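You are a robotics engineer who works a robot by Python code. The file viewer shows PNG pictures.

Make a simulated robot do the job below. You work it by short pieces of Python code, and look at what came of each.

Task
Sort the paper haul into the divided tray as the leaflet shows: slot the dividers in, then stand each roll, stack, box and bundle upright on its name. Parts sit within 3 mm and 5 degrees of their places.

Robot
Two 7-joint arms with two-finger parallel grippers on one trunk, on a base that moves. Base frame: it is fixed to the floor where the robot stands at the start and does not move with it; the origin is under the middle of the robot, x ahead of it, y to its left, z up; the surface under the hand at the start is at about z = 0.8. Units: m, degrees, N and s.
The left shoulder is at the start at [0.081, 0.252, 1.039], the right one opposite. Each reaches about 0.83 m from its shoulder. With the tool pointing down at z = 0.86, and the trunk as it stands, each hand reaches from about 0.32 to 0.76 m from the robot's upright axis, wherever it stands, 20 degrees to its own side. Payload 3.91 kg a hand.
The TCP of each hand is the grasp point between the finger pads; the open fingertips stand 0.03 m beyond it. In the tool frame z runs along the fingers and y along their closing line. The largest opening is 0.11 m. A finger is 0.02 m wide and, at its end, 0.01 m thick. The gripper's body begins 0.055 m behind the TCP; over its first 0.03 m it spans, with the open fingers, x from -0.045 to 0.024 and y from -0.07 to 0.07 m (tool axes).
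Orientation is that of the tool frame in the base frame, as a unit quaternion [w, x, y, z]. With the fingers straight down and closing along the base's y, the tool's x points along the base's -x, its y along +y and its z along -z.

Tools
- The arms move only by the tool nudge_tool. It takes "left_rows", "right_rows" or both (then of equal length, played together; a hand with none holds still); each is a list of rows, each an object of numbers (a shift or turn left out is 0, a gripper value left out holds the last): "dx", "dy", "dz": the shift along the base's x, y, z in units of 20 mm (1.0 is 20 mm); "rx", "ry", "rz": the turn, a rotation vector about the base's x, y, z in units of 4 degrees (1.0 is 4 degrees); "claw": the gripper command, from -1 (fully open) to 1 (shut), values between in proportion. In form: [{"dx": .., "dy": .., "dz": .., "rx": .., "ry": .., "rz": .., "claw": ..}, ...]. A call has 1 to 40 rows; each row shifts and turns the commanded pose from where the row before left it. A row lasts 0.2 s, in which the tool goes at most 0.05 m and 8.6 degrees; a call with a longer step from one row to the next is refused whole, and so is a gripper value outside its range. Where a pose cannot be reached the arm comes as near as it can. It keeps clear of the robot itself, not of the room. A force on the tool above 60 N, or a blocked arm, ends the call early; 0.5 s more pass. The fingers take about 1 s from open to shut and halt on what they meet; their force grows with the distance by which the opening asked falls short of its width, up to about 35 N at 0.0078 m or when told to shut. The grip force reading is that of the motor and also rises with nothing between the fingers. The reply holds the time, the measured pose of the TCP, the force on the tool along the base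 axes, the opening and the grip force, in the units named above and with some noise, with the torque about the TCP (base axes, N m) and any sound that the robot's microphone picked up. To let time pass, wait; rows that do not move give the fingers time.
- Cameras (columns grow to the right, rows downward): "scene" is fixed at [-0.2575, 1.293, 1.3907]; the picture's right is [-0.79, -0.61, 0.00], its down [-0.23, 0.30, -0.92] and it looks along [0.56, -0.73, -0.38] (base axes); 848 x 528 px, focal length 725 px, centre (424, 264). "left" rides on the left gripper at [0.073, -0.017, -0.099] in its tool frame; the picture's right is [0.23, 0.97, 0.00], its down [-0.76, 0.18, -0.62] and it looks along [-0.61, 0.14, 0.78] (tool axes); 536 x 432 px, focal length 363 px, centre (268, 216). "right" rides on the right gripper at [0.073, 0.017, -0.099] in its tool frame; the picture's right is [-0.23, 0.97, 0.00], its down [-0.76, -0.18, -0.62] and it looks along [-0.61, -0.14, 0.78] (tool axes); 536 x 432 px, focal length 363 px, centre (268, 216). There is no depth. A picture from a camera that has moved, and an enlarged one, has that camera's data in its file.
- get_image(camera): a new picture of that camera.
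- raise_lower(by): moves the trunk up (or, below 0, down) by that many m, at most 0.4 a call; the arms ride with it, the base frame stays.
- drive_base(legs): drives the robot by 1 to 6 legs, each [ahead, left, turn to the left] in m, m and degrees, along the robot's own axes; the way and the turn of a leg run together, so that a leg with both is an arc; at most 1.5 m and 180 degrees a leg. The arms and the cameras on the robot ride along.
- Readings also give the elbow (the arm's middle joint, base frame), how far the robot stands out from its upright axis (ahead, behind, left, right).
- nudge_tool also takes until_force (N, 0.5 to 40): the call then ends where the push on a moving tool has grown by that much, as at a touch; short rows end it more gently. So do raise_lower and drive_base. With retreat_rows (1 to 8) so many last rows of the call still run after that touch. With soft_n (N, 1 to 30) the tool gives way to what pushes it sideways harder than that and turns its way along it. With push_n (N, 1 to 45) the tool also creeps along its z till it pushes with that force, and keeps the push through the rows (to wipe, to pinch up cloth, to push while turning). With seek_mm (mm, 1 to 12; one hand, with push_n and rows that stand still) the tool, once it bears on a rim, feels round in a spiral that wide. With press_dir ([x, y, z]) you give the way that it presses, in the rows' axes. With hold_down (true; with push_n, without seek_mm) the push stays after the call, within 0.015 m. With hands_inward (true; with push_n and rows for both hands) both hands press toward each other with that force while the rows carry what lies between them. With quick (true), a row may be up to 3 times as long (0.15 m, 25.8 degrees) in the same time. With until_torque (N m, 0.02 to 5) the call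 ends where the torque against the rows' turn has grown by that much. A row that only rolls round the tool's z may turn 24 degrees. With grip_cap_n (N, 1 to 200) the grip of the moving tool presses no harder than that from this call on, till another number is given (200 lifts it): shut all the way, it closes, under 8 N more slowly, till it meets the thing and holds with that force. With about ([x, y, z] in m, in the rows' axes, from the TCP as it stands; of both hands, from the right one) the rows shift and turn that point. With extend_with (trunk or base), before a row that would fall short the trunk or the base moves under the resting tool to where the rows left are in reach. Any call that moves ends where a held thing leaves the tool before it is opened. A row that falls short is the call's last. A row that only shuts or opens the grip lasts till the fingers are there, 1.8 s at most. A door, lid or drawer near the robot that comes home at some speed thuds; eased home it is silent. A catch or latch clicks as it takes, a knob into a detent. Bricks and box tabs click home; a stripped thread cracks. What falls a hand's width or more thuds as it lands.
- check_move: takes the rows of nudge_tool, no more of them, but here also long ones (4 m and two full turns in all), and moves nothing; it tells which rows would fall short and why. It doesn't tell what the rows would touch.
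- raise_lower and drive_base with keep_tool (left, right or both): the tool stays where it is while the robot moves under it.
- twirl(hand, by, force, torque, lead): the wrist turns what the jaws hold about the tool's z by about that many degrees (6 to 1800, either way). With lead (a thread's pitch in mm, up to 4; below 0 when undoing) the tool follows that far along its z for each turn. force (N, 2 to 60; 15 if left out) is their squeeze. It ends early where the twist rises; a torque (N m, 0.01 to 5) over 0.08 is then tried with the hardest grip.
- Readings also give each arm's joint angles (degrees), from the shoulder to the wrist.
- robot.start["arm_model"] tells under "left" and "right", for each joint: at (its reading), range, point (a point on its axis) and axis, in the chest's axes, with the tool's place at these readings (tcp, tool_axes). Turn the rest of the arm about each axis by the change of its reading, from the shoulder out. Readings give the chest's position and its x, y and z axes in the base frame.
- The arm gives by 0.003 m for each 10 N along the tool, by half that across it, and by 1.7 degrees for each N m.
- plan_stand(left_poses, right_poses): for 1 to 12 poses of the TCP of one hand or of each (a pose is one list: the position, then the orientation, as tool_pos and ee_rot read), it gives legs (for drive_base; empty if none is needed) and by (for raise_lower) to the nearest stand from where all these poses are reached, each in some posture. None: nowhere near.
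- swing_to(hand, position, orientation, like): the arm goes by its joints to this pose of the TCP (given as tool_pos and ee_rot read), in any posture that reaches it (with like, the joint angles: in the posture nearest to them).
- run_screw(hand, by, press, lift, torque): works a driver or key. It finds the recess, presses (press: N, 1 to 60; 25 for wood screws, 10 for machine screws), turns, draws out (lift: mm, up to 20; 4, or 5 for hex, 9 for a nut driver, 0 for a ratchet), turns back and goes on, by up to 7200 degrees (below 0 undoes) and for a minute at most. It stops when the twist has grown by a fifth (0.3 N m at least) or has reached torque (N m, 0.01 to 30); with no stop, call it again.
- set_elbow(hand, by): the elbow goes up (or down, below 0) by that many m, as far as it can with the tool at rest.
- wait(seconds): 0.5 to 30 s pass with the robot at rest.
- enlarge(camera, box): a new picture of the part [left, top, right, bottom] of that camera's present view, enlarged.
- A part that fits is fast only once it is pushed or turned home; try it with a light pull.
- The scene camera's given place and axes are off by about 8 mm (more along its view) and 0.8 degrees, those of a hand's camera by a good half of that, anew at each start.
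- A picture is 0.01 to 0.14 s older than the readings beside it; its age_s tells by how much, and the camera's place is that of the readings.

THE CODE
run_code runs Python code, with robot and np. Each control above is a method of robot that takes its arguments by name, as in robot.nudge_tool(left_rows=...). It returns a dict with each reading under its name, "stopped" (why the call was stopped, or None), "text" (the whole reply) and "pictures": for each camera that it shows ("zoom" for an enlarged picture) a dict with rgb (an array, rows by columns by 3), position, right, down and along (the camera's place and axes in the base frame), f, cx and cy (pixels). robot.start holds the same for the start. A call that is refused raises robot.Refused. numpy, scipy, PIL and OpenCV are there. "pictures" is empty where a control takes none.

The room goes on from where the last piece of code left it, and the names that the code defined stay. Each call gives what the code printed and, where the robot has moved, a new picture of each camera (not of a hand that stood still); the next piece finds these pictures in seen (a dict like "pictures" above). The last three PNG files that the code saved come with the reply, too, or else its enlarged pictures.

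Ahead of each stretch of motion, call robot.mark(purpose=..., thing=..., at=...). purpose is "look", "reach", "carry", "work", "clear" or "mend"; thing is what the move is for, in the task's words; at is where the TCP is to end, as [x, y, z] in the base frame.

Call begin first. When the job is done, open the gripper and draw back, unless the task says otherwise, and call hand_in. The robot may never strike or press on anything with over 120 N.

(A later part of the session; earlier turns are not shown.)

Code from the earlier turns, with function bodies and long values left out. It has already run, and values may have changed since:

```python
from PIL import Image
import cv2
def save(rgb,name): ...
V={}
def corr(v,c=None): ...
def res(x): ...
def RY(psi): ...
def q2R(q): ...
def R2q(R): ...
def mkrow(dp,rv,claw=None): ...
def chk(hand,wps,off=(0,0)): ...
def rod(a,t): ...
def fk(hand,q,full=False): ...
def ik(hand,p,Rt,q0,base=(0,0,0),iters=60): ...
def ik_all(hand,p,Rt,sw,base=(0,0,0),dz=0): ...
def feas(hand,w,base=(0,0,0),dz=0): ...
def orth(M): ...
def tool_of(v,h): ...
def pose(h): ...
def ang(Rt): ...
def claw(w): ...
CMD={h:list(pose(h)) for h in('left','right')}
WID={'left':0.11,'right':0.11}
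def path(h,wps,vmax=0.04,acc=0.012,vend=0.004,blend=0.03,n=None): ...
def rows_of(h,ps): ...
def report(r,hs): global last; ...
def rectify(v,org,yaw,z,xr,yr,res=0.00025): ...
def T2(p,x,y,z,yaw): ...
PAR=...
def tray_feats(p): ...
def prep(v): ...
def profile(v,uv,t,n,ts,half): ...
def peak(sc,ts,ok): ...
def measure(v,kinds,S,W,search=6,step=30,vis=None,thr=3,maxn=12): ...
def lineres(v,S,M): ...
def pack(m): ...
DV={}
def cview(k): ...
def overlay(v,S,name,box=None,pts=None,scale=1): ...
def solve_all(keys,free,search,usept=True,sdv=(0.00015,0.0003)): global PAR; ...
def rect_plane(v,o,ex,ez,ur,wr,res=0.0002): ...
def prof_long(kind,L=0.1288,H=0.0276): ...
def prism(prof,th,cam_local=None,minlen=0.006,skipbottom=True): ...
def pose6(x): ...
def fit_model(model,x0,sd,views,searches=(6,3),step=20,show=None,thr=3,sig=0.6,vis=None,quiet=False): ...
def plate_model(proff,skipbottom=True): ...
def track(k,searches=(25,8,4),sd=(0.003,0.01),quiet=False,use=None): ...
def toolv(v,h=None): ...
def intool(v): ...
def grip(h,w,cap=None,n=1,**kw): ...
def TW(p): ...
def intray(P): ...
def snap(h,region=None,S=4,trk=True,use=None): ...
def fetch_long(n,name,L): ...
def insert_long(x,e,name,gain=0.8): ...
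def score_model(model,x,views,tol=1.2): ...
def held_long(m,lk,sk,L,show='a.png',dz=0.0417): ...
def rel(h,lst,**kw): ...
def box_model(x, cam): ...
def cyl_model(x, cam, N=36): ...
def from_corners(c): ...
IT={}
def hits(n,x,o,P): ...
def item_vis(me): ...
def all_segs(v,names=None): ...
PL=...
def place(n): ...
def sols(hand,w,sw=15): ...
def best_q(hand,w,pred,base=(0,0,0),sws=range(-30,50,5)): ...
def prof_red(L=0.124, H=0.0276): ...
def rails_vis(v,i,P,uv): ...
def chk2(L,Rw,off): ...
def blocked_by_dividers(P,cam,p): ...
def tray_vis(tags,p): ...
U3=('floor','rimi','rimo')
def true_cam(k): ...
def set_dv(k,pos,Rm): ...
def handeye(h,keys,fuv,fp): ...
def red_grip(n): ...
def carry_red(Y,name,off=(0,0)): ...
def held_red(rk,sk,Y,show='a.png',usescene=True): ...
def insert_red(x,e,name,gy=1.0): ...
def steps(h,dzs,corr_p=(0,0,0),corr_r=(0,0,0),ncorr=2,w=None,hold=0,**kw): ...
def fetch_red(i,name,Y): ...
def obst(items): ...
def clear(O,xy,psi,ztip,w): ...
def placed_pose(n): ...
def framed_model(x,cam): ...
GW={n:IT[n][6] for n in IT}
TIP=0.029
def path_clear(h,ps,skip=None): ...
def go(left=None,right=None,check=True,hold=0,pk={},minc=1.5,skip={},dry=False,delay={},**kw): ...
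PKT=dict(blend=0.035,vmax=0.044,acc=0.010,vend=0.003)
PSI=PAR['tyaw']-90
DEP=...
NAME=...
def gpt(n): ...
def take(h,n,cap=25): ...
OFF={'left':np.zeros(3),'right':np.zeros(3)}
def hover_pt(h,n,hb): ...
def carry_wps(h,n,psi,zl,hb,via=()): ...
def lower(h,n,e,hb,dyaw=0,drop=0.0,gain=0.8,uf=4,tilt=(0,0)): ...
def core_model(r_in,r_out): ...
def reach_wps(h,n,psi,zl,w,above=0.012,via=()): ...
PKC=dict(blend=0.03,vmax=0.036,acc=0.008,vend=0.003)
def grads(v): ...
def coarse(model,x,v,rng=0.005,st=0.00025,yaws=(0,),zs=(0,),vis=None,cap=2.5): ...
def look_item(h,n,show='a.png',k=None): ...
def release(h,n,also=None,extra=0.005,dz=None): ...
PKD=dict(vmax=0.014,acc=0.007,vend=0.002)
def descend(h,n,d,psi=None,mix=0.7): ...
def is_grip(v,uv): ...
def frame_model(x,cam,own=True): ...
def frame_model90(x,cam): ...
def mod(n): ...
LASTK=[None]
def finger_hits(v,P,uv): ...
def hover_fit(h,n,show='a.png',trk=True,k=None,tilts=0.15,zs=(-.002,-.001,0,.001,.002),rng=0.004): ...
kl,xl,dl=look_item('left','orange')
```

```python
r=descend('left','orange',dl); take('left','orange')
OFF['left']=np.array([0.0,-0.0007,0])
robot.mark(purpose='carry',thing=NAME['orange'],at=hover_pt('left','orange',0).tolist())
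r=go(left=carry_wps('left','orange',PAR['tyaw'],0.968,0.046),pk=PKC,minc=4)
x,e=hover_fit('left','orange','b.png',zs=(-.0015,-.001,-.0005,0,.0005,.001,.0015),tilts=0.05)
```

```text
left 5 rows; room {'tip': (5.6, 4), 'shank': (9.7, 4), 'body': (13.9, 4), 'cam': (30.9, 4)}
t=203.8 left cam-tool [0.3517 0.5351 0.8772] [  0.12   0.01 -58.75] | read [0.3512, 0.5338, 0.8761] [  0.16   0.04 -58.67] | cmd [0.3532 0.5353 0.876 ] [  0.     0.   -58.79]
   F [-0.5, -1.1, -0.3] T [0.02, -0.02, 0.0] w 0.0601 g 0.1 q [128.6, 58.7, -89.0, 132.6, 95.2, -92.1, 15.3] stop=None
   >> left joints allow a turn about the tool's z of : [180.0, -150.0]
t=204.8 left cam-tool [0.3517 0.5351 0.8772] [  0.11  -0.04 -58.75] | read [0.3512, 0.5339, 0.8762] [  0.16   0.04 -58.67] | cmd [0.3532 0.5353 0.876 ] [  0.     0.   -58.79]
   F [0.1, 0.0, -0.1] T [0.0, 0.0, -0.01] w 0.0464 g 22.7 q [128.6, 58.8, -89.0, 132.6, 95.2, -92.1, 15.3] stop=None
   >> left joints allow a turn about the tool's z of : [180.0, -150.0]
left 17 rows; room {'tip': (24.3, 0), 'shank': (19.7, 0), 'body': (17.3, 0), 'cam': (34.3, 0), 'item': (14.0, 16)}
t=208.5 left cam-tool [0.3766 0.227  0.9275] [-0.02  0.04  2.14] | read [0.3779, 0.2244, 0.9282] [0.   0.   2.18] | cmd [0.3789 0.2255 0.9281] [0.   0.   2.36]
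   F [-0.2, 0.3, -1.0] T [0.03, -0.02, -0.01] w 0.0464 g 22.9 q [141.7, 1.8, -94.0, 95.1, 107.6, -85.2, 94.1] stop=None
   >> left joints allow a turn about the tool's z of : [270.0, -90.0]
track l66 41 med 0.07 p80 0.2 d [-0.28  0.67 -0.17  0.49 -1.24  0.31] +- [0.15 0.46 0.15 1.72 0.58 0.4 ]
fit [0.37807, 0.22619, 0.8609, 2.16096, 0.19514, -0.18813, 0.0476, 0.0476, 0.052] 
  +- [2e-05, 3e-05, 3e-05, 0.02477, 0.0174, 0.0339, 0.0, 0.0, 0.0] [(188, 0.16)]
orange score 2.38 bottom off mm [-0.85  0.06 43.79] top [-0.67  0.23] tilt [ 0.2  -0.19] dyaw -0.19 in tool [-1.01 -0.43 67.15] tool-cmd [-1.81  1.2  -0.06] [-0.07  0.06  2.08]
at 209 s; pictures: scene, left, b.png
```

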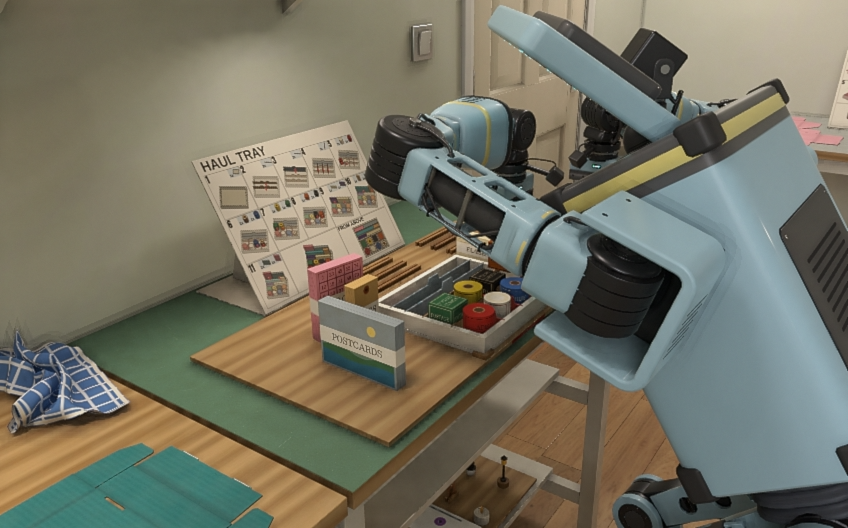

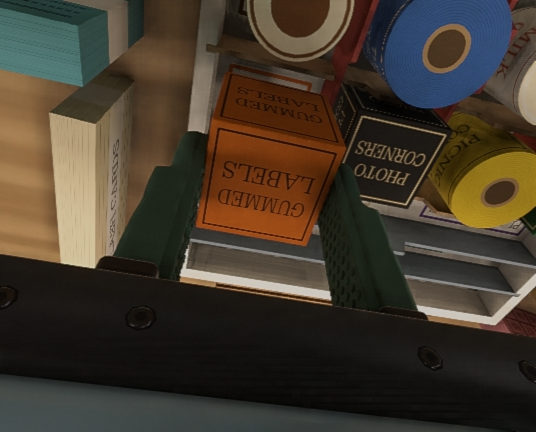

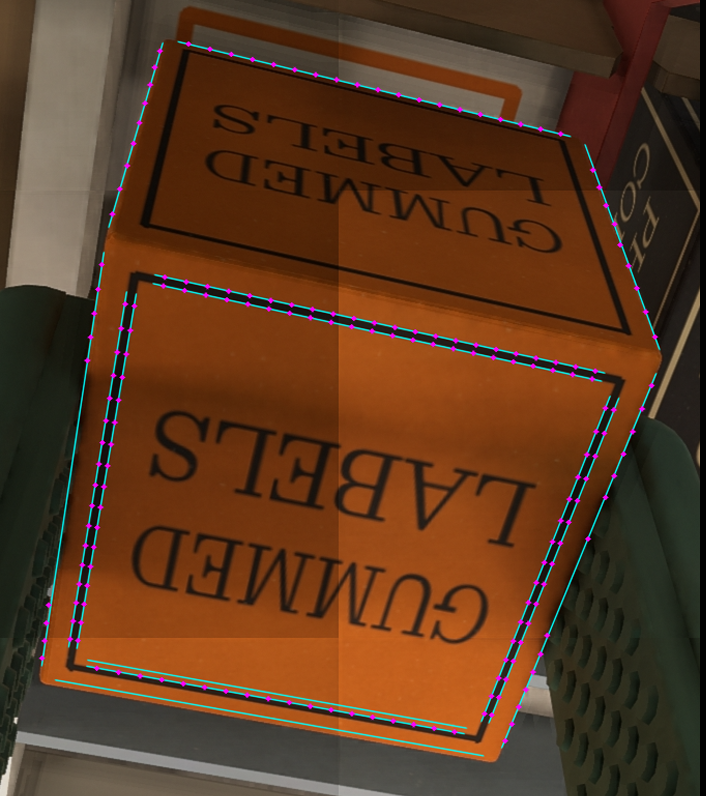

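```python
k=LASTK[0]; z=robot.enlarge(camera='left',box=[200.,160.,334.,268.])['pictures']['zoom']; print(z['f'],z['cx'],z['cy'])
a=z['rgb']; b=V[k]['rgb'][640:1072,800:1336]
for y0,y1 in((20,200),(240,400)):
    print(cv2.phaseCorrelate(a[y0:y1].mean(2).astype(np.float32),b[y0:y1].mean(2).astype(np.float32)))
v=cview(k); vis=lambda v,i,P,uv:not finger_hits(v,P,uv)
def top_only(x,cam): return {kk:s for kk,s in frame_model(x,cam).items() if kk[0] in('fo','fi')}
best=[]
for dz in(-.002,-.001,0,.001,.002):
    for tl in(-2,-1,0,1):
        x0=np.r_[x[:9],.0213,.0215,.0008]; x0[2]+=dz; x0[4]=tl; x0,sc=coarse(top_only,x0,v,0.003,vis=vis,cap=6); best.append((sc,x0))
x0=max(best,key=lambda b:b[0])[1]
xx=fit_model(top_only,x0,[.001,.001,.002,.3,2,1,0,0,0,.0005,0,.0002],[v],searches=(3,2),vis=vis,thr=1.2)
xx=fit_model(frame_model,xx,[.001,.001,.002,.3,2,1,.001,.001,.001,.0005,0,.0002],[v],searches=(3,2),vis=vis,thr=1.2,show='a.png')
```

```text
1450.6 272.0 224.0
((0.0071649274564720145, -0.012269771159154175), 1.0016189688615837)
((-0.007166149558372581, 0.026753947437541115), 0.9583122777055811)
fit [0.37873, 0.2261, 0.86079, 2.10633, -0.01407, -0.35042, 0.0476, 0.0476, 0.052, 0.02165, 0.0215, 0.00077] 
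  +- [0.00015, 8e-05, 6e-05, 0.04074, 0.1885, 0.08984, 0.0, 0.0, 0.0, 5e-05, 0.0, 1e-05] [(148, 0.04)]
fit [0.37867, 0.22616, 0.86275, 2.11303, 0.06819, -0.2818, 0.04825, 0.04775, 0.05001, 0.02168, 0.0215, 0.00077] 
  +- [6e-05, 3e-05, 0.00018, 0.02437, 0.05805, 0.0398, 4e-05, 3e-05, 0.00017, 2e-05, 0.0, 1e-05] [(227, 0.05)]
at 209 s; pictures: a.png
```

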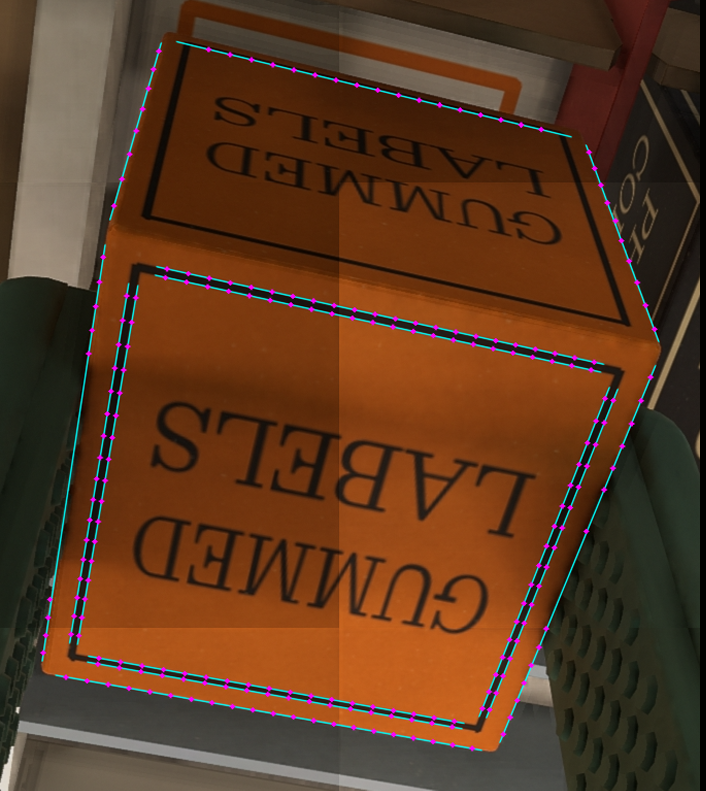

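```python
def held_box(k,n,x):
    v=cview(k); vis=lambda v,i,P,uv:not finger_hits(v,P,uv); best=[]
    p,Rt=toolv(v); c=p+Rt@[0,-0.0005,TIP-DEP[n]+.052]
    for dz in(-.002,-.001,0,.001,.002):
        x0=np.r_[c[0],c[1],c[2]+dz,ang(Rt)[2],0,0,.0476,.0476,.052,.0213,.02113,.00076]; x0,sc=coarse(top_only,x0,v,0.004,vis=vis,cap=6); best.append((sc,x0))
    xx=fit_model(top_only,max(best,key=lambda b:b[0])[1],[.001,.001,.002,.3,.1,.1,0,0,0,0,.0002,0],[v],searches=(3,2),vis=vis,thr=1.2)
    print(n,'off mm',((intray(xx[:3])-intray(place(n)))*1000).round(2),'in tool',(Rt.T@(xx[:3]-p)*1000).round(2)); return intray(xx[:3])-intray(place(n))
e=held_box(k,'orange',x)
r=lower('left','orange',e,0.0457,gain=0.8)
k=snap('left',trk=False); track(k,searches=(18,8,4),sd=(0.0012,0.003),use=U3); e=held_box(k,'orange',x)
```

```text
fit [0.37742, 0.22589, 0.86274, 2.14943, 0.02763, -0.20146, 0.0476, 0.0476, 0.052, 0.0213, 0.02113, 0.00076] 
  +- [0.00015, 6e-05, 0.00012, 0.03252, 0.0865, 0.06491, 0.0, 0.0, 0.0, 0.0, 2e-05, 0.0] [(148, 0.06)]
orange off mm [-1.52 -0.21 45.62] in tool [-0.34 -0.71 65.32]
t=211.7 left cam-tool [0.3786 0.2249 0.8818] [-0.08  0.03  2.12] | read [0.3779, 0.2248, 0.883] [ 0.   -0.11  2.18] | cmd [0.3801 0.2257 0.8809] [0.   0.   2.36]
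   F [-0.6, -0.7, -0.2] T [0.03, 0.0, 0.0] w 0.0464 g 22.7 q [137.5, 1.5, -97.3, 96.5, 102.9, -81.8, 95.4] stop=stopped in row 13 (left hand): the force on the tool changed by as much as was asked; the commanded pose now lies on the row's line, as far along as the tool got
   >> left joints allow a turn about the tool's z of : [260.0, -80.0]
   >> stopped in row 13 (left hand) : the force on the tool changed by as much as was asked; the commanded pose now lies on the row's line, as far along as the tool got
went down 0.0452 of 0.0457
track l67 3 med 0.09 p80 0.1 d [-0.72  0.7   0.13 -0.77 -0.51 -0.37] +- [0.45 0.61 1.13 2.75 2.73 2.79]
fit [0.37972, 0.22356, 0.81699, 2.19275, 0.02472, -0.21604, 0.0476, 0.0476, 0.052, 0.0213, 0.02111, 0.00076] 
  +- [0.00015, 6e-05, 0.00012, 0.03262, 0.08649, 0.06498, 0.0, 0.0, 0.0, 0.0, 2e-05, 0.0] [(148, 0.06)]
orange off mm [ 0.69 -2.63 -0.12] in tool [-0.22 -0.7  65.22]
at 212 s; pictures: scene, left, 1156_zoom.png, 1157_zoom.png, 1158_zoom.png
```

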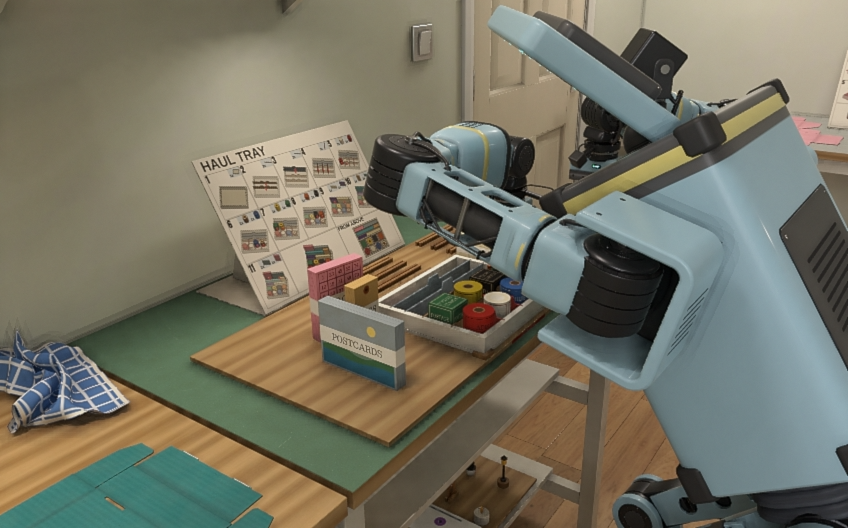

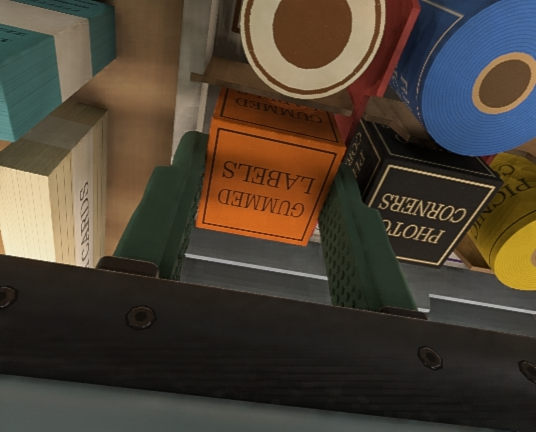

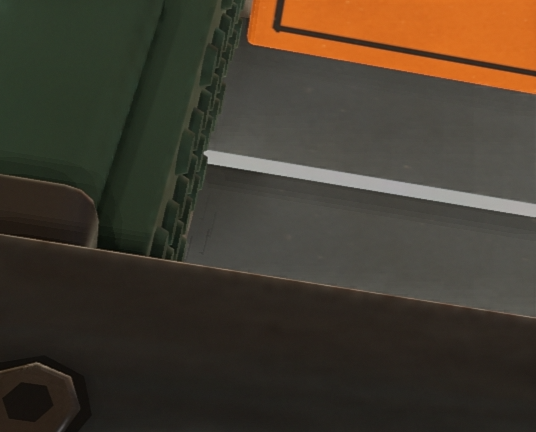

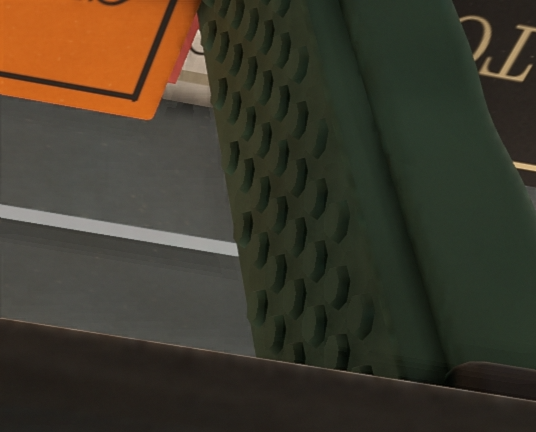

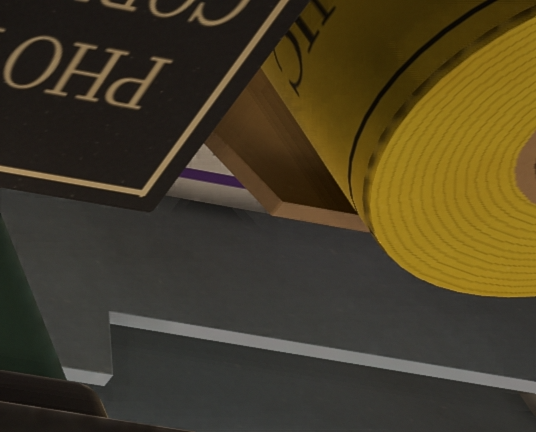

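```python
import inspect
IT['orange']=placed_pose('orange')
v=corr(V['l67'])
kinds,S,W,tags=tray_feats(PAR)
overlay(v,all_segs(v,['orange','black','wood','blue'])+[s for s,t in zip(S,tags)],'a.png',scale=0.7)
ks=snap('scene'); v=corr(V[ks])
overlay(v,all_segs(v,['orange','black','wood','blue','yellow','green'])+[s for s,t in zip(S,tags) if t in U3],'b.png',scale=1.8)
print(DV['l67']*1000, DV['l66']*1000)
```

```text
[-0.715   0.6968  0.1317 -0.7749 -0.5056 -0.3664] [-0.2843  0.6671 -0.1704  0.4912 -1.2448  0.3092]
at 212 s; pictures: a.png
```

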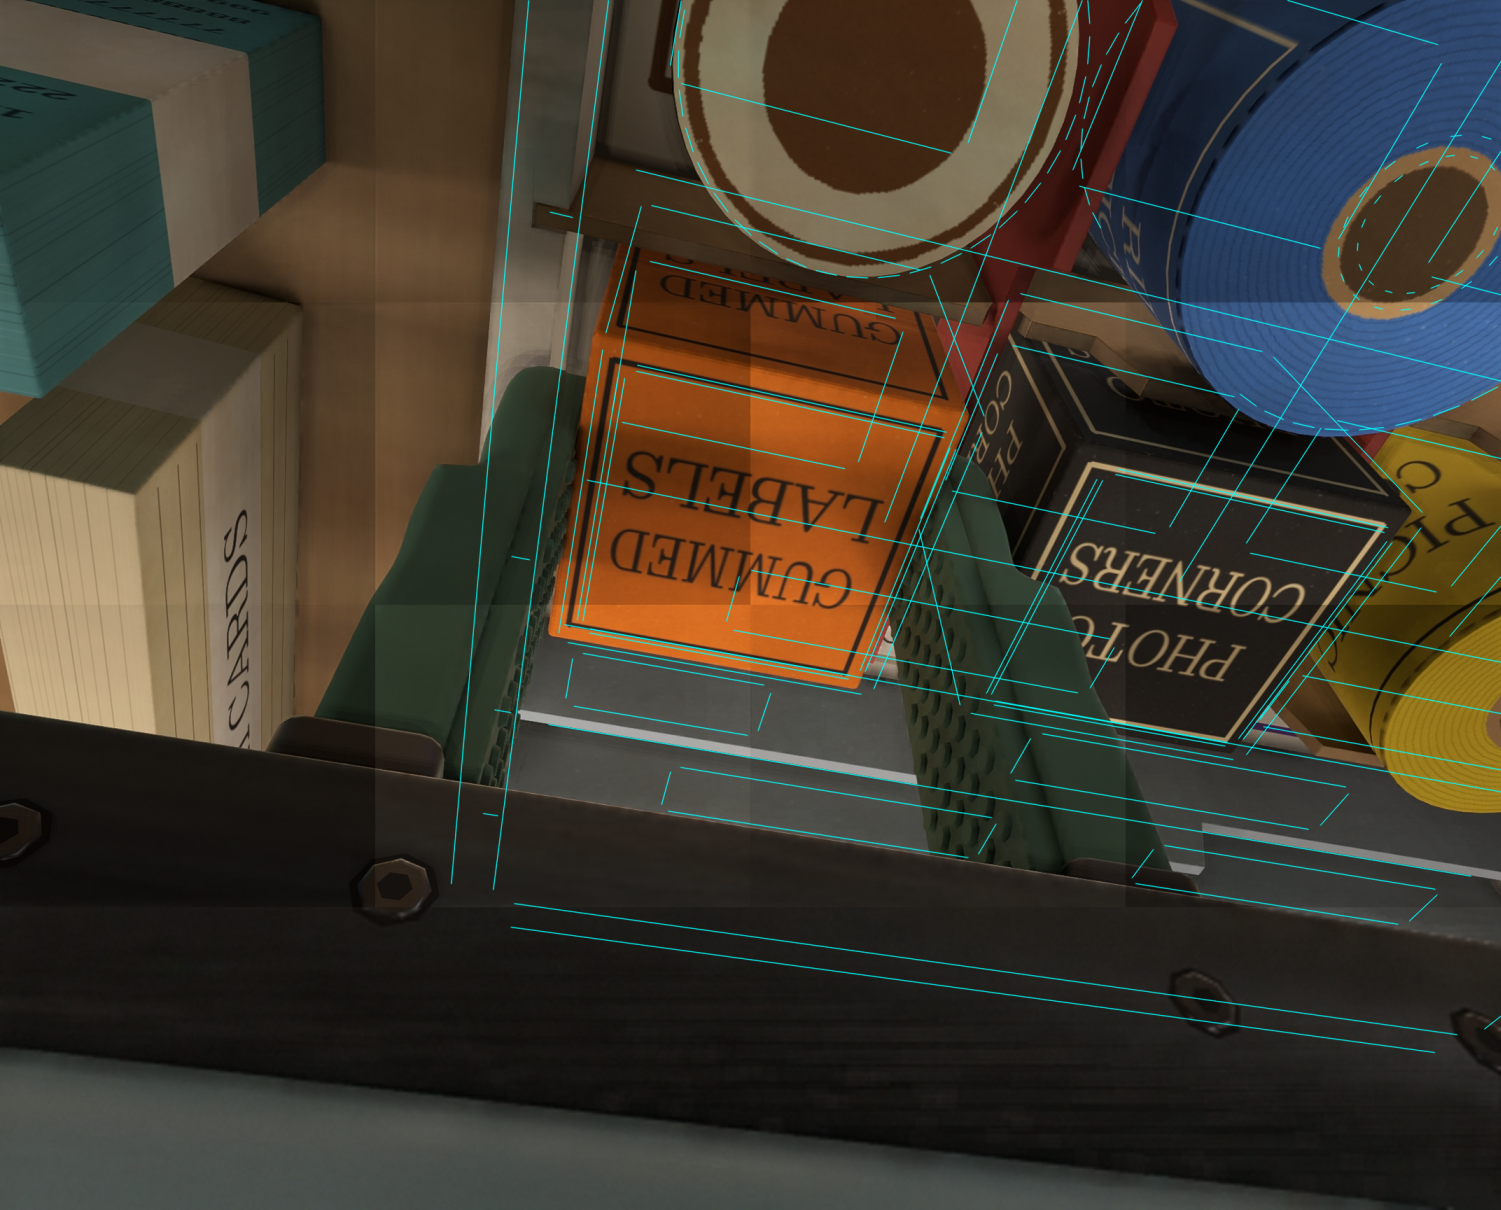

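```python
print(PAR); print(PL)
im=Image.open('b.png'); print(im.size); im.resize((1440,int(1440*im.size[1]/im.size[0]))).save('b.png')
```

```text
{'tx': np.float64(0.39470498676792204), 'ty': np.float64(0.32134821074882924), 'tz': np.float64(0.8171158256985132), 'tyaw': np.float64(2.355020121400129), 'H': np.float64(0.027778418646830567), 'iX': np.float64(0.10396832192729796), 'iY': np.float64(0.12495779880443877), 'wall': np.float64(0.009097609907826204), 'L1': np.float64(-0.0482032489903815), 'L2': np.float64(0.00884819769981563), 'L3': np.float64(0.04485289279944066), 'L4': np.float64(0.07490059556620819), 'cY': np.float64(0.06251706796723745), 'sw': 0.0034, 'sd': 0.005, 'r1': np.float64(-0.07670634638568098), 'r2': np.float64(-0.019680319030630937), 'r3': np.float64(0.030177308798322804), 'r4': np.float64(0.05987440344042699), 'r5': np.float64(0.08988824596973577), 'c1': np.float64(0.0944576732969661), 'c2': np.float64(0.03126692108123982), 'lw': np.float64(0.02301698116851697), 'lh': np.float64(0.015004036866897767), 'bw': np.float64(0.04101236861640382), 'bh': np.float64(0.007998177710992463), 'tw': np.float64(0.021977321203628455), 'yplay': np.float64(0.07745924533108468), 'yflash': np.float64(-0.046079514366822394), 'ypunch': np.float64(0.02942270332083234), 'ytags': np.float64(-0.09513330858071709), 'ybingo': np.float64(0.07547111773591708), 'ypost': np.float64(-0.049117250956855756)}
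{'red': ('r1', 1, 'c1'), 'milk': ('r1', 1, 'c2'), 'blue': ('r1', -1, 'c2'), 'wood': ('r1', -1, 'c1'), 'green': ('r2', 1, 'c1'), 'yellow': ('r2', 1, 'c2'), 'black': ('r2', -1, 'c2'), 'orange': ('r2', -1, 'c1'), 'play': ('r3', 1, 'yplay'), 'flash': ('r3', 1, 'yflash'), 'punch': ('r4', 1, 'ypunch'), 'tags': ('r4', 1, 'ytags'), 'bingo': ('r5', 1, 'ybingo'), 'post': ('r5', 1, 'ypost')}
(6106, 3802)
at 212 s; pictures: b.png
```

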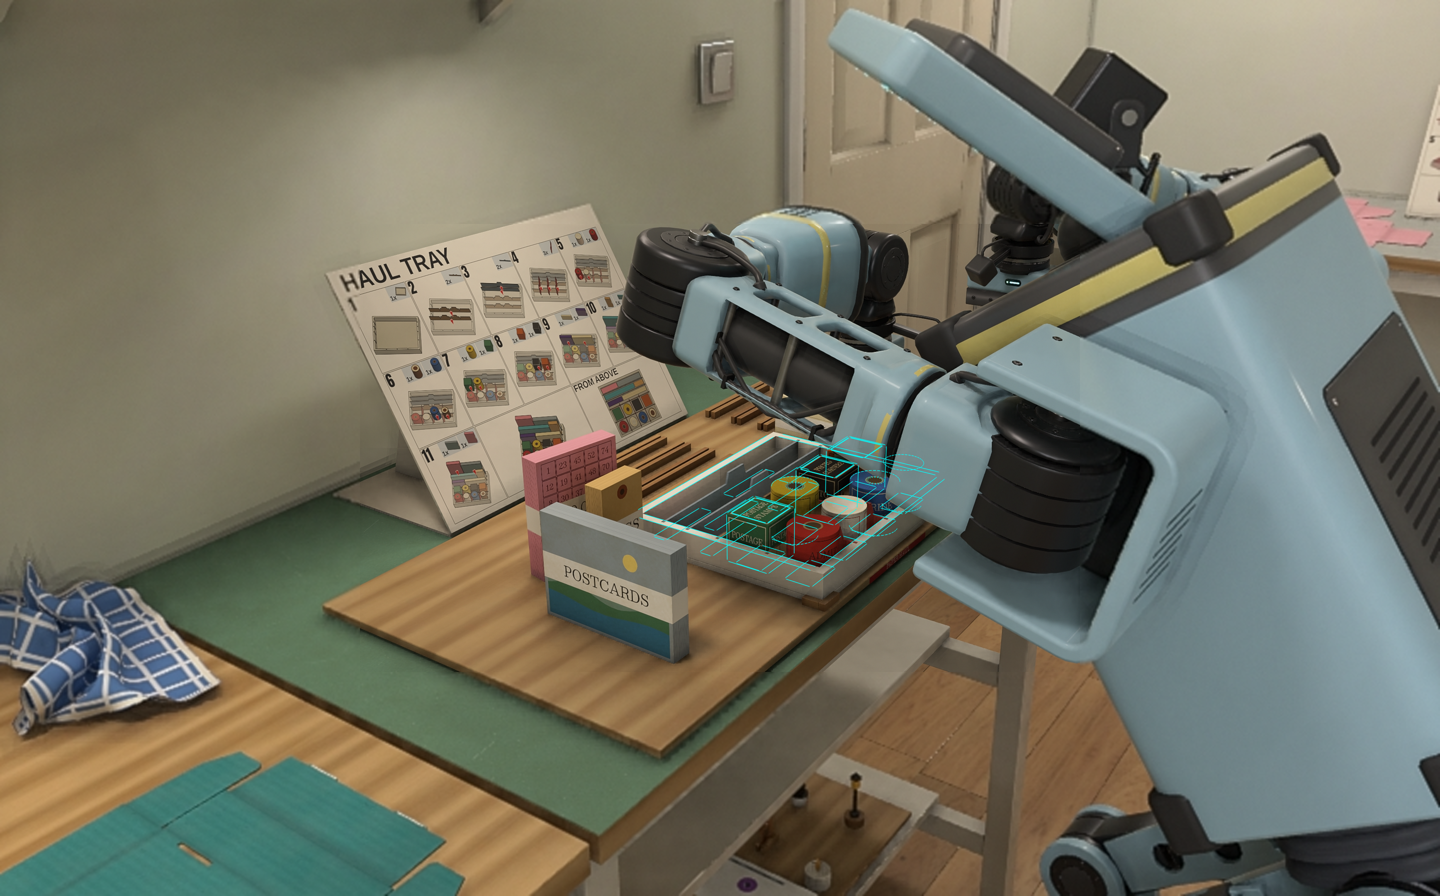

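```python
def rect_grid(v,z,xr,yr,res=0.00012,lines=(),grid=0.01):
    im=rectify(v,(PAR['tx'],PAR['ty']),PAR['tyaw'],PAR['tz']+z,xr,yr,res).copy()
    im=np.clip((im/255.)**0.7*255,0,255).astype(np.uint8)
    def uv(X,Y): return (int(round((yr[1]-Y)/res*16)),int(round((xr[1]-X)/res*16)))
    for (a,b) in lines: cv2.line(im,uv(*a),uv(*b),(0,255,255),1,cv2.LINE_AA,4)
    return im
def rectl(x,y,hx,hy): return [((x-hx,y-hy),(x+hx,y-hy)),((x+hx,y-hy),(x+hx,y+hy)),((x+hx,y+hy),(x-hx,y+hy)),((x-hx,y+hy),(x-hx,y-hy))]
def div_lines():
    L=rectl(0,0,PAR['iX'],PAR['iY'])+rectl(0,0,PAR['iX']+PAR['wall'],PAR['iY']+PAR['wall'])
    for k in('L1','L2','L3','L4'): L+=rectl(PAR[k],0,.0014,PAR['iY']+.004)
    for y in(-PAR['cY'],0,PAR['cY']): L+=[((-.108,y+s),(0.012,y+s)) for s in(-.0014,.0014)]
    return L
k=snap('left',trk=False); v=corr(V[k]); print(k, toolv(v)[0], CMD['left'], ang(toolv(v)[1]))
xr=(-.075,.06); yr=(-.145,-.05)
a=rect_grid(v,PAR['H'],xr,yr,lines=div_lines())
b=rect_grid(v,0.052,xr,yr,lines=rectl(PAR['r2'],-PAR['c1'],.0238,.0238)+rectl(PAR['r2'],-PAR['c2'],.0238,.0238))
save(np.hstack([a,b]),'a.png')
```

```text
l69 [0.3786 0.2249 0.8818] [array([0.3801, 0.2257, 0.8824]), array([[-0.9992, -0.0411,  0.    ],
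       [-0.0411,  0.9992,  0.    ],
       [ 0.    ,  0.    , -1.    ]])] [-0.0838  0.0326  2.1151]
at 212 s; pictures: a.png
```

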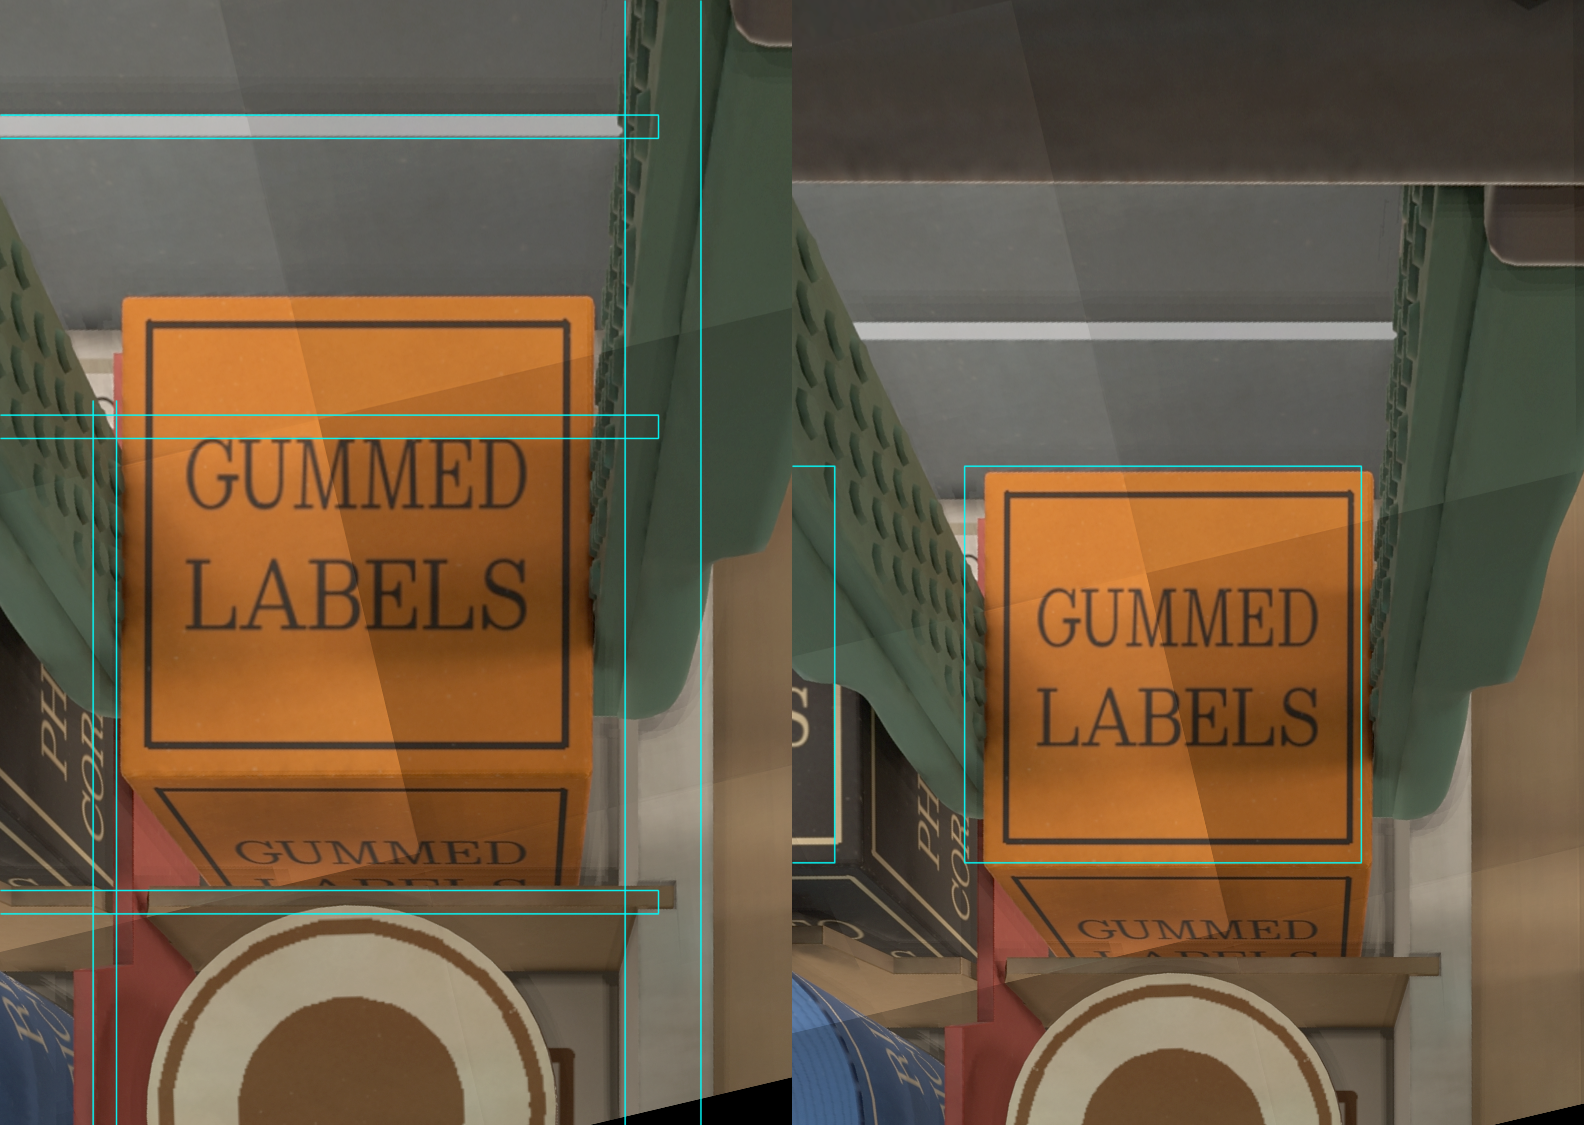

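```python
kr,xr_,dr=look_item('right','play')
print(PKC,PKT,PKD,GW,DEP,WID)
```

```text
fit [0.31541, -0.02055, 0.81177, 5.66318, 0.0, 0.0, 0.01975, 0.08933, 0.06276] 
  +- [1e-05, 3e-05, 0.00012, 0.0174, 0.0, 0.0, 0.0, 0.0, 0.0] [(110, 0.13)]
play score 2.35 grip point from tool mm [  0.4  -0.6 -38.9] -> cmd [ 0.3152 -0.0206  0.886 ] planned [ 0.3148 -0.02    0.8859] yaw 5.66 tool yaw -83.82
{'blend': 0.03, 'vmax': 0.036, 'acc': 0.008, 'vend': 0.003} {'blend': 0.035, 'vmax': 0.044, 'acc': 0.01, 'vend': 0.003} {'vmax': 0.014, 'acc': 0.007, 'vend': 0.002} {'tags': np.float64(0.020875223672469998), 'bingo': np.float64(0.021858819971610426), 'post': np.float64(0.021842117962354878), 'black': 0.048, 'green': 0.048, 'flash': np.float64(0.01991211557986942), 'punch': np.float64(0.020938477411855557), 'play': np.float64(0.019748817057298494), 'red': np.float64(0.05013564936783681), 'blue': np.float64(0.050202331523506755), 'yellow': np.float64(0.04789870108696656), 'milk': np.float64(0.044404382223414335), 'wood': np.float64(0.04230256998444726), 'orange': 0.048} {'red': 0.014, 'milk': 0.008, 'blue': 0.0095, 'wood': 0.014, 'green': 0.016, 'yellow': 0.016, 'black': 0.016, 'orange': 0.016, 'flash': 0.017, 'play': 0.017, 'punch': 0.017, 'tags': 0.018, 'post': 0.019, 'bingo': 0.025} {'left': np.float64(0.0), 'right': np.float64(0.03)}
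at 212 s; pictures: a.png
```

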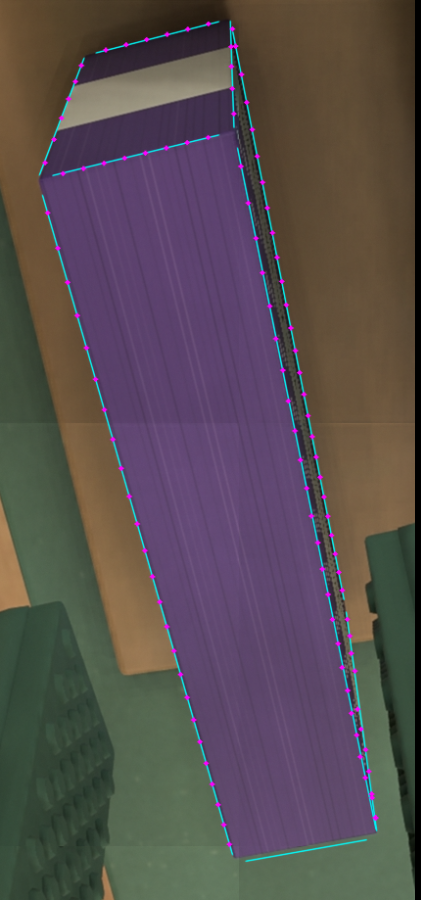

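```python
v=cview(kr); x=fit_model(mod('play'),xr_,[.001,.001,.0005,.5,0,0,.0005,.002,0],[v],searches=(8,4,2.5),vis=item_vis('play'),thr=1.0,show='a.png')
IT['play']=np.array(IT['play'],float); IT['play'][7]=x[7]
kr,xr_,dr=look_item('right','play',k=kr)
g=(CMD['right'][0]+dr)
go(right=[(*g,xr_[3]-90,0.028)],pk=PKD,dry=True)
print(pose('right')[0],ang(pose('right')[1]))
```

```text
fit [0.3154, -0.01988, 0.81232, 5.65964, 0.0, 0.0, 0.01966, 0.08821, 0.06276] 
  +- [2e-05, 0.00018, 0.00035, 0.0183, 0.0, 0.0, 5e-05, 0.00022, 0.0] [(114, 0.15)]
fit [0.31538, -0.01993, 0.81215, 5.6636, 0.0, 0.0, 0.01975, 0.08821, 0.06276] 
  +- [1e-05, 2e-05, 7e-05, 0.01908, 0.0, 0.0, 0.0, 0.0, 0.0] [(114, 0.32)]
play score 2.35 grip point from tool mm [  0.4   0.1 -38.5] -> cmd [ 0.3152 -0.02    0.8864] planned [ 0.3148 -0.02    0.8859] yaw 5.66 tool yaw -83.82
right 5 rows; room {'tip': (3.7, 4), 'shank': (5.8, 2), 'body': (46.8, 4), 'cam': (63.8, 4)}
[ 0.315  -0.02    0.9254] [ -0.1561  -0.0903 -83.8194]
at 212 s; pictures: scene, a.png
```

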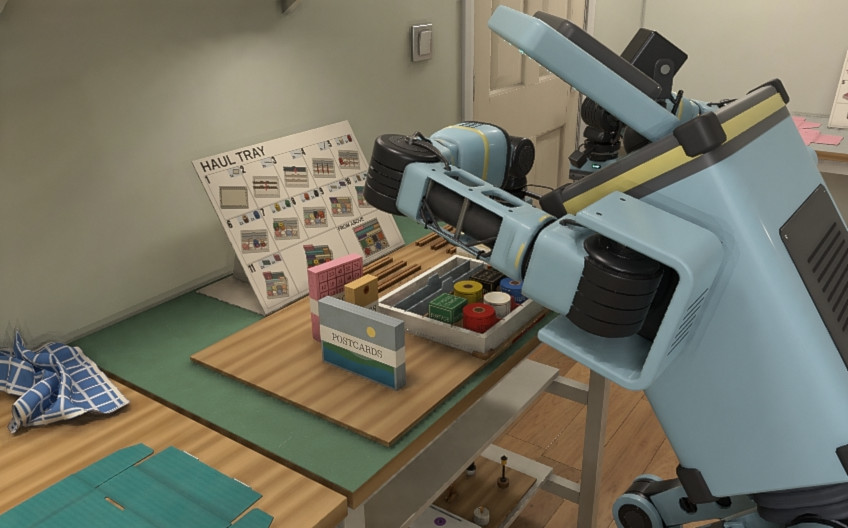

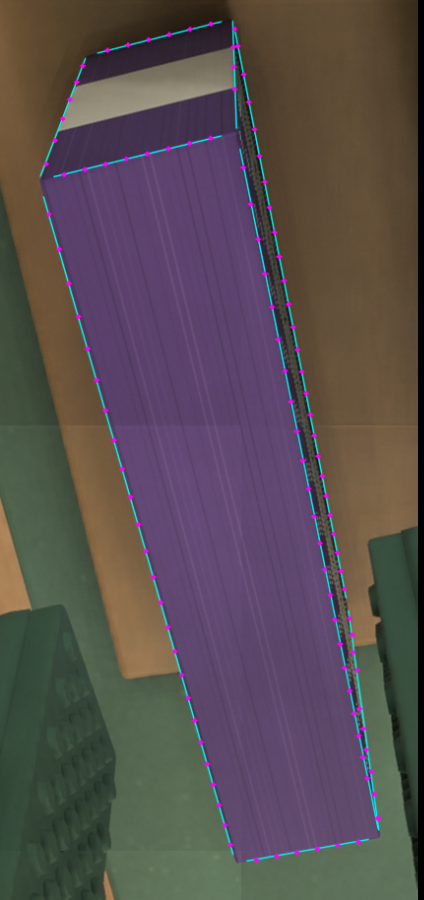

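```python
r=descend('right','play',dr,psi=-84.4)
robot.mark(purpose='clear',thing=NAME['orange'],at=CMD['left'][0].tolist())
r=release('left','orange',also=('right','play'),extra=0.0035)
```

```text
right 5 rows; room {'tip': (4.8, 4), 'shank': (5.1, 4), 'body': (46.7, 4), 'cam': (63.7, 4)}
t=213.0 right cam-tool [ 0.3156 -0.0204  0.8869] [ -0.12  -0.07 -84.13] | read [0.3151, -0.0203, 0.8848] [  0.     0.   -84.25] | cmd [ 0.3151 -0.02    0.8862] [  0.    0.  -84.4]
   F [-0.3, 0.3, -0.1] T [0.01, 0.0, -0.01] w 0.0296 g 0.1 q [132.3, 78.1, -90.0, 138.1, -82.7, 94.3, -35.4] stop=None
   >> right joints allow a turn about the tool's z of : [200.0, -130.0]
t=214.2 left cam-tool [0.3785 0.2249 0.8819] [-0.09  0.04  2.13] | read [0.3779, 0.2248, 0.883] [ 0.   -0.11  2.18] | cmd [0.3801 0.2257 0.8824] [0.   0.   2.36]
   F [-0.1, -1.0, -0.4] T [0.0, 0.01, 0.01] w 0.0509 g 0.0 q [137.4, 1.5, -97.3, 96.5, 102.9, -81.8, 95.4] stop=None
t=214.2 right cam-tool [ 0.3155 -0.0203  0.8872] [ -0.11  -0.12 -84.12] | read [0.315, -0.0202, 0.8851] [  0.09  -0.08 -84.16] | cmd [ 0.3151 -0.02    0.8862] [  0.    0.  -84.4]
   F [-0.8, 0.5, 0.3] T [-0.02, -0.03, 0.01] w 0.0195 g 21.0 q [132.4, 78.1, -90.0, 138.2, -82.7, 94.3, -35.4] stop=None
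   >> left joints allow a turn about the tool's z of : [260.0, -80.0]
   >> right joints allow a turn about the tool's z of : [200.0, -130.0]
at 214 s; pictures: scene, right, left
```

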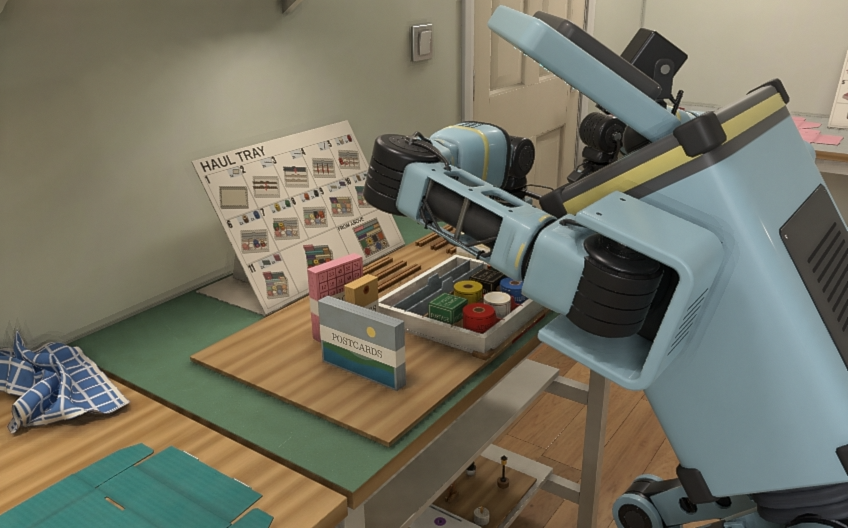

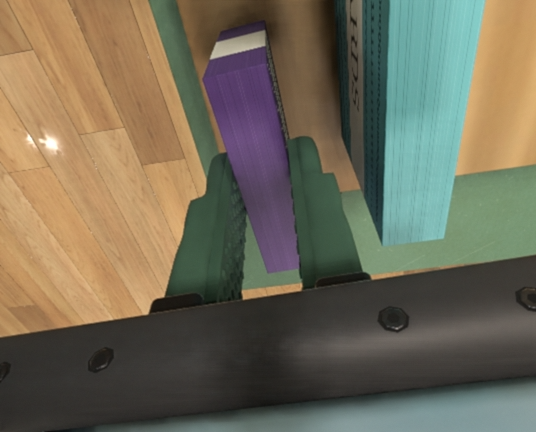

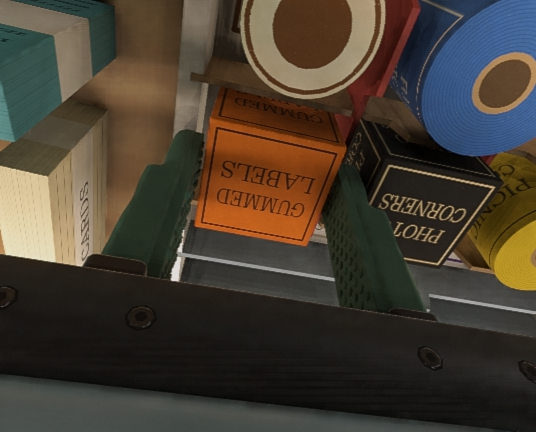

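```python
pL=CMD['left'][0]
wl=[(pL[0],pL[1],0.965),(0.41,0.42,0.995,-40,0.04),(0.465,0.63,0.995,-90,0.031)]
wr=carry_wps('right','play',PSI,0.988,0.046)
print(wr)
go(left=wl,right=wr,pk={'left':PKT,'right':PKC},dry=True,delay={'right':2},skip={'left':'orange'})
psl=path('left',wl,**PKT); psr=[(CMD['right'][0],CMD['right'][1],0)]*2+path('right',wr,**PKC)
for i in range(max(len(psl),len(psr))):
    a=psl[min(i,len(psl)-1)]; b=psr[min(i,len(psr)-1)]; print(i,a[0].round(3),ang(a[1])[2].round(0),round(a[2],3),b[0].round(3),np.linalg.norm((a[0]-b[0])[:2]).round(3))
```

```text
[(np.float64(0.3150804770765627), np.float64(-0.0200001682029882), 0.988), (np.float64(0.42067390797202986), np.float64(0.39968205805809626), 0.988, np.float64(-87.64497987859987)), (np.float64(0.42067390797202986), np.float64(0.39968205805809626), np.float64(0.937874434766534))]
left 23 rows; room {'tip': (2.7, 0), 'shank': (12.1, 0), 'body': (46.6, 0), 'cam': (67.5, 0)}
right 23 rows; room {'tip': (17.8, 0), 'shank': (10.2, 0), 'body': (46.7, 0), 'cam': (63.7, 0), 'item': (10.6, 22)}
hands apart 0.235
0 [0.38  0.226 0.89 ] 2.0 0.052 [ 0.315 -0.02   0.886] 0.254
1 [0.38  0.226 0.907] 2.0 0.052 [ 0.315 -0.02   0.886] 0.254
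2 [0.38  0.226 0.933] 2.0 0.051 [ 0.315 -0.02   0.893] 0.254
3 [0.382 0.241 0.964] -1.0 0.051 [ 0.315 -0.02   0.907] 0.27
4 [0.388 0.278 0.973] -9.0 0.048 [ 0.315 -0.02   0.929] 0.306
5 [0.394 0.314 0.979] -17.0 0.046 [ 0.315 -0.02   0.959] 0.343
6 [0.399 0.351 0.984] -25.0 0.044 [ 0.319 -0.003  0.986] 0.363
7 [0.405 0.388 0.99 ] -33.0 0.042 [0.328 0.03  0.988] 0.366
8 [0.412 0.423 0.994] -41.0 0.04 [0.336 0.064 0.988] 0.368
9 [0.42  0.458 0.995] -49.0 0.038 [0.345 0.097 0.988] 0.368
10 [0.429 0.491 0.995] -57.0 0.037 [0.353 0.131 0.988] 0.368
11 [0.437 0.525 0.995] -65.0 0.036 [0.361 0.164 0.988] 0.368
12 [0.446 0.557 0.995] -73.0 0.034 [0.37  0.198 0.988] 0.368
13 [0.453 0.584 0.995] -79.0 0.033 [0.378 0.231 0.988] 0.361
14 [0.458 0.605 0.995] -84.0 0.032 [0.387 0.265 0.988] 0.347
15 [0.462 0.619 0.995] -87.0 0.031 [0.395 0.299 0.988] 0.328
16 [0.464 0.628 0.995] -89.0 0.031 [0.404 0.332 0.988] 0.302
17 [0.465 0.63  0.995] -90.0 0.031 [0.412 0.365 0.988] 0.271
18 [0.465 0.63  0.995] -90.0 0.031 [0.418 0.39  0.983] 0.244
19 [0.465 0.63  0.995] -90.0 0.031 [0.421 0.4   0.965] 0.235
20 [0.465 0.63  0.995] -90.0 0.031 [0.421 0.4   0.95 ] 0.235
21 [0.465 0.63  0.995] -90.0 0.031 [0.421 0.4   0.941] 0.235
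22 [0.465 0.63  0.995] -90.0 0.031 [0.421 0.4   0.938] 0.235
at 214 s; pictures: scene
```

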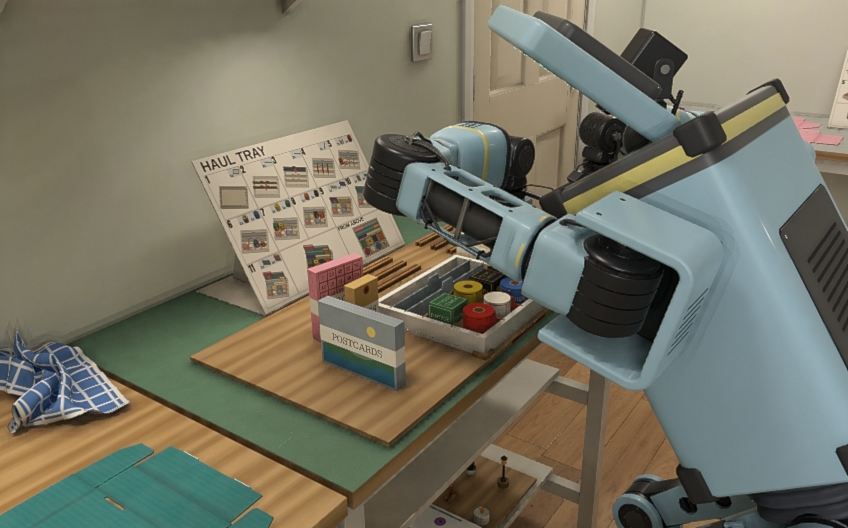

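```python
robot.mark(purpose='carry',thing=NAME['play'],at=list(map(float,wr[-1][:3])))
r=go(left=wl,right=wr,pk={'left':PKT,'right':PKC},delay={'right':2},skip={'left':'orange'})
x,e=hover_fit('right','play')
```

```text
left 23 rows; room {'tip': (2.7, 0), 'shank': (12.1, 0), 'body': (46.6, 0), 'cam': (67.5, 0)}
right 23 rows; room {'tip': (17.8, 0), 'shank': (10.2, 0), 'body': (46.7, 0), 'cam': (63.7, 0), 'item': (10.6, 22)}
hands apart 0.235
t=219.3 left cam-tool [0.4642 0.6297 0.9953] [  0.16   0.05 -90.13] | read [0.4636, 0.6275, 0.996] [  0.24   0.08 -90.  ] | cmd [0.465 0.63  0.995] [  0.   0. -90.]
   F [0.5, 0.5, 0.3] T [0.0, 0.01, 0.0] w 0.0317 g 0.0 q [136.1, 57.1, -80.3, 100.6, 100.5, -108.4, -44.4] stop=None
t=219.3 right cam-tool [0.4193 0.3991 0.9383] [ -0.03   0.08 -87.23] | read [0.4202, 0.3987, 0.9387] [  0.     0.   -87.25] | cmd [0.4207 0.3997 0.9379] [  0.     0.   -87.64]
   F [0.3, 0.3, -1.0] T [-0.03, 0.01, 0.0] w 0.0195 g 21.3 q [138.2, -3.2, -90.8, 81.2, -75.5, 90.7, -8.4] stop=None
   >> left joints allow a turn about the tool's z of : [120.0, -220.0]
   >> right joints allow a turn about the tool's z of : [190.0, -160.0]
track r71 88 med 0.1 p80 0.18 d [ 0.41 -0.36 -0.28  1.28  1.43  1.1 ] +- [0.2  0.23 0.06 0.96 0.68 0.51]
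fit [0.42044, 0.40041, 0.86433, 2.6717, -0.10469, 0.23206, 0.01975, 0.08821, 0.06276] 
  +- [2e-05, 4e-05, 6e-05, 0.02382, 0.02327, 0.02753, 0.0, 0.0, 0.0] [(80, 0.39)]
play score 2.21 bottom off mm [-1.22  0.48 47.22] top [-1.33  0.22] tilt [-0.1   0.23] dyaw 0.32 in tool [ 0.79  0.42 73.83] tool-cmd [-0.67 -0.11  0.29] [  0.02  -0.04 -87.22]
at 219 s; pictures: scene, right, left, a.png
```

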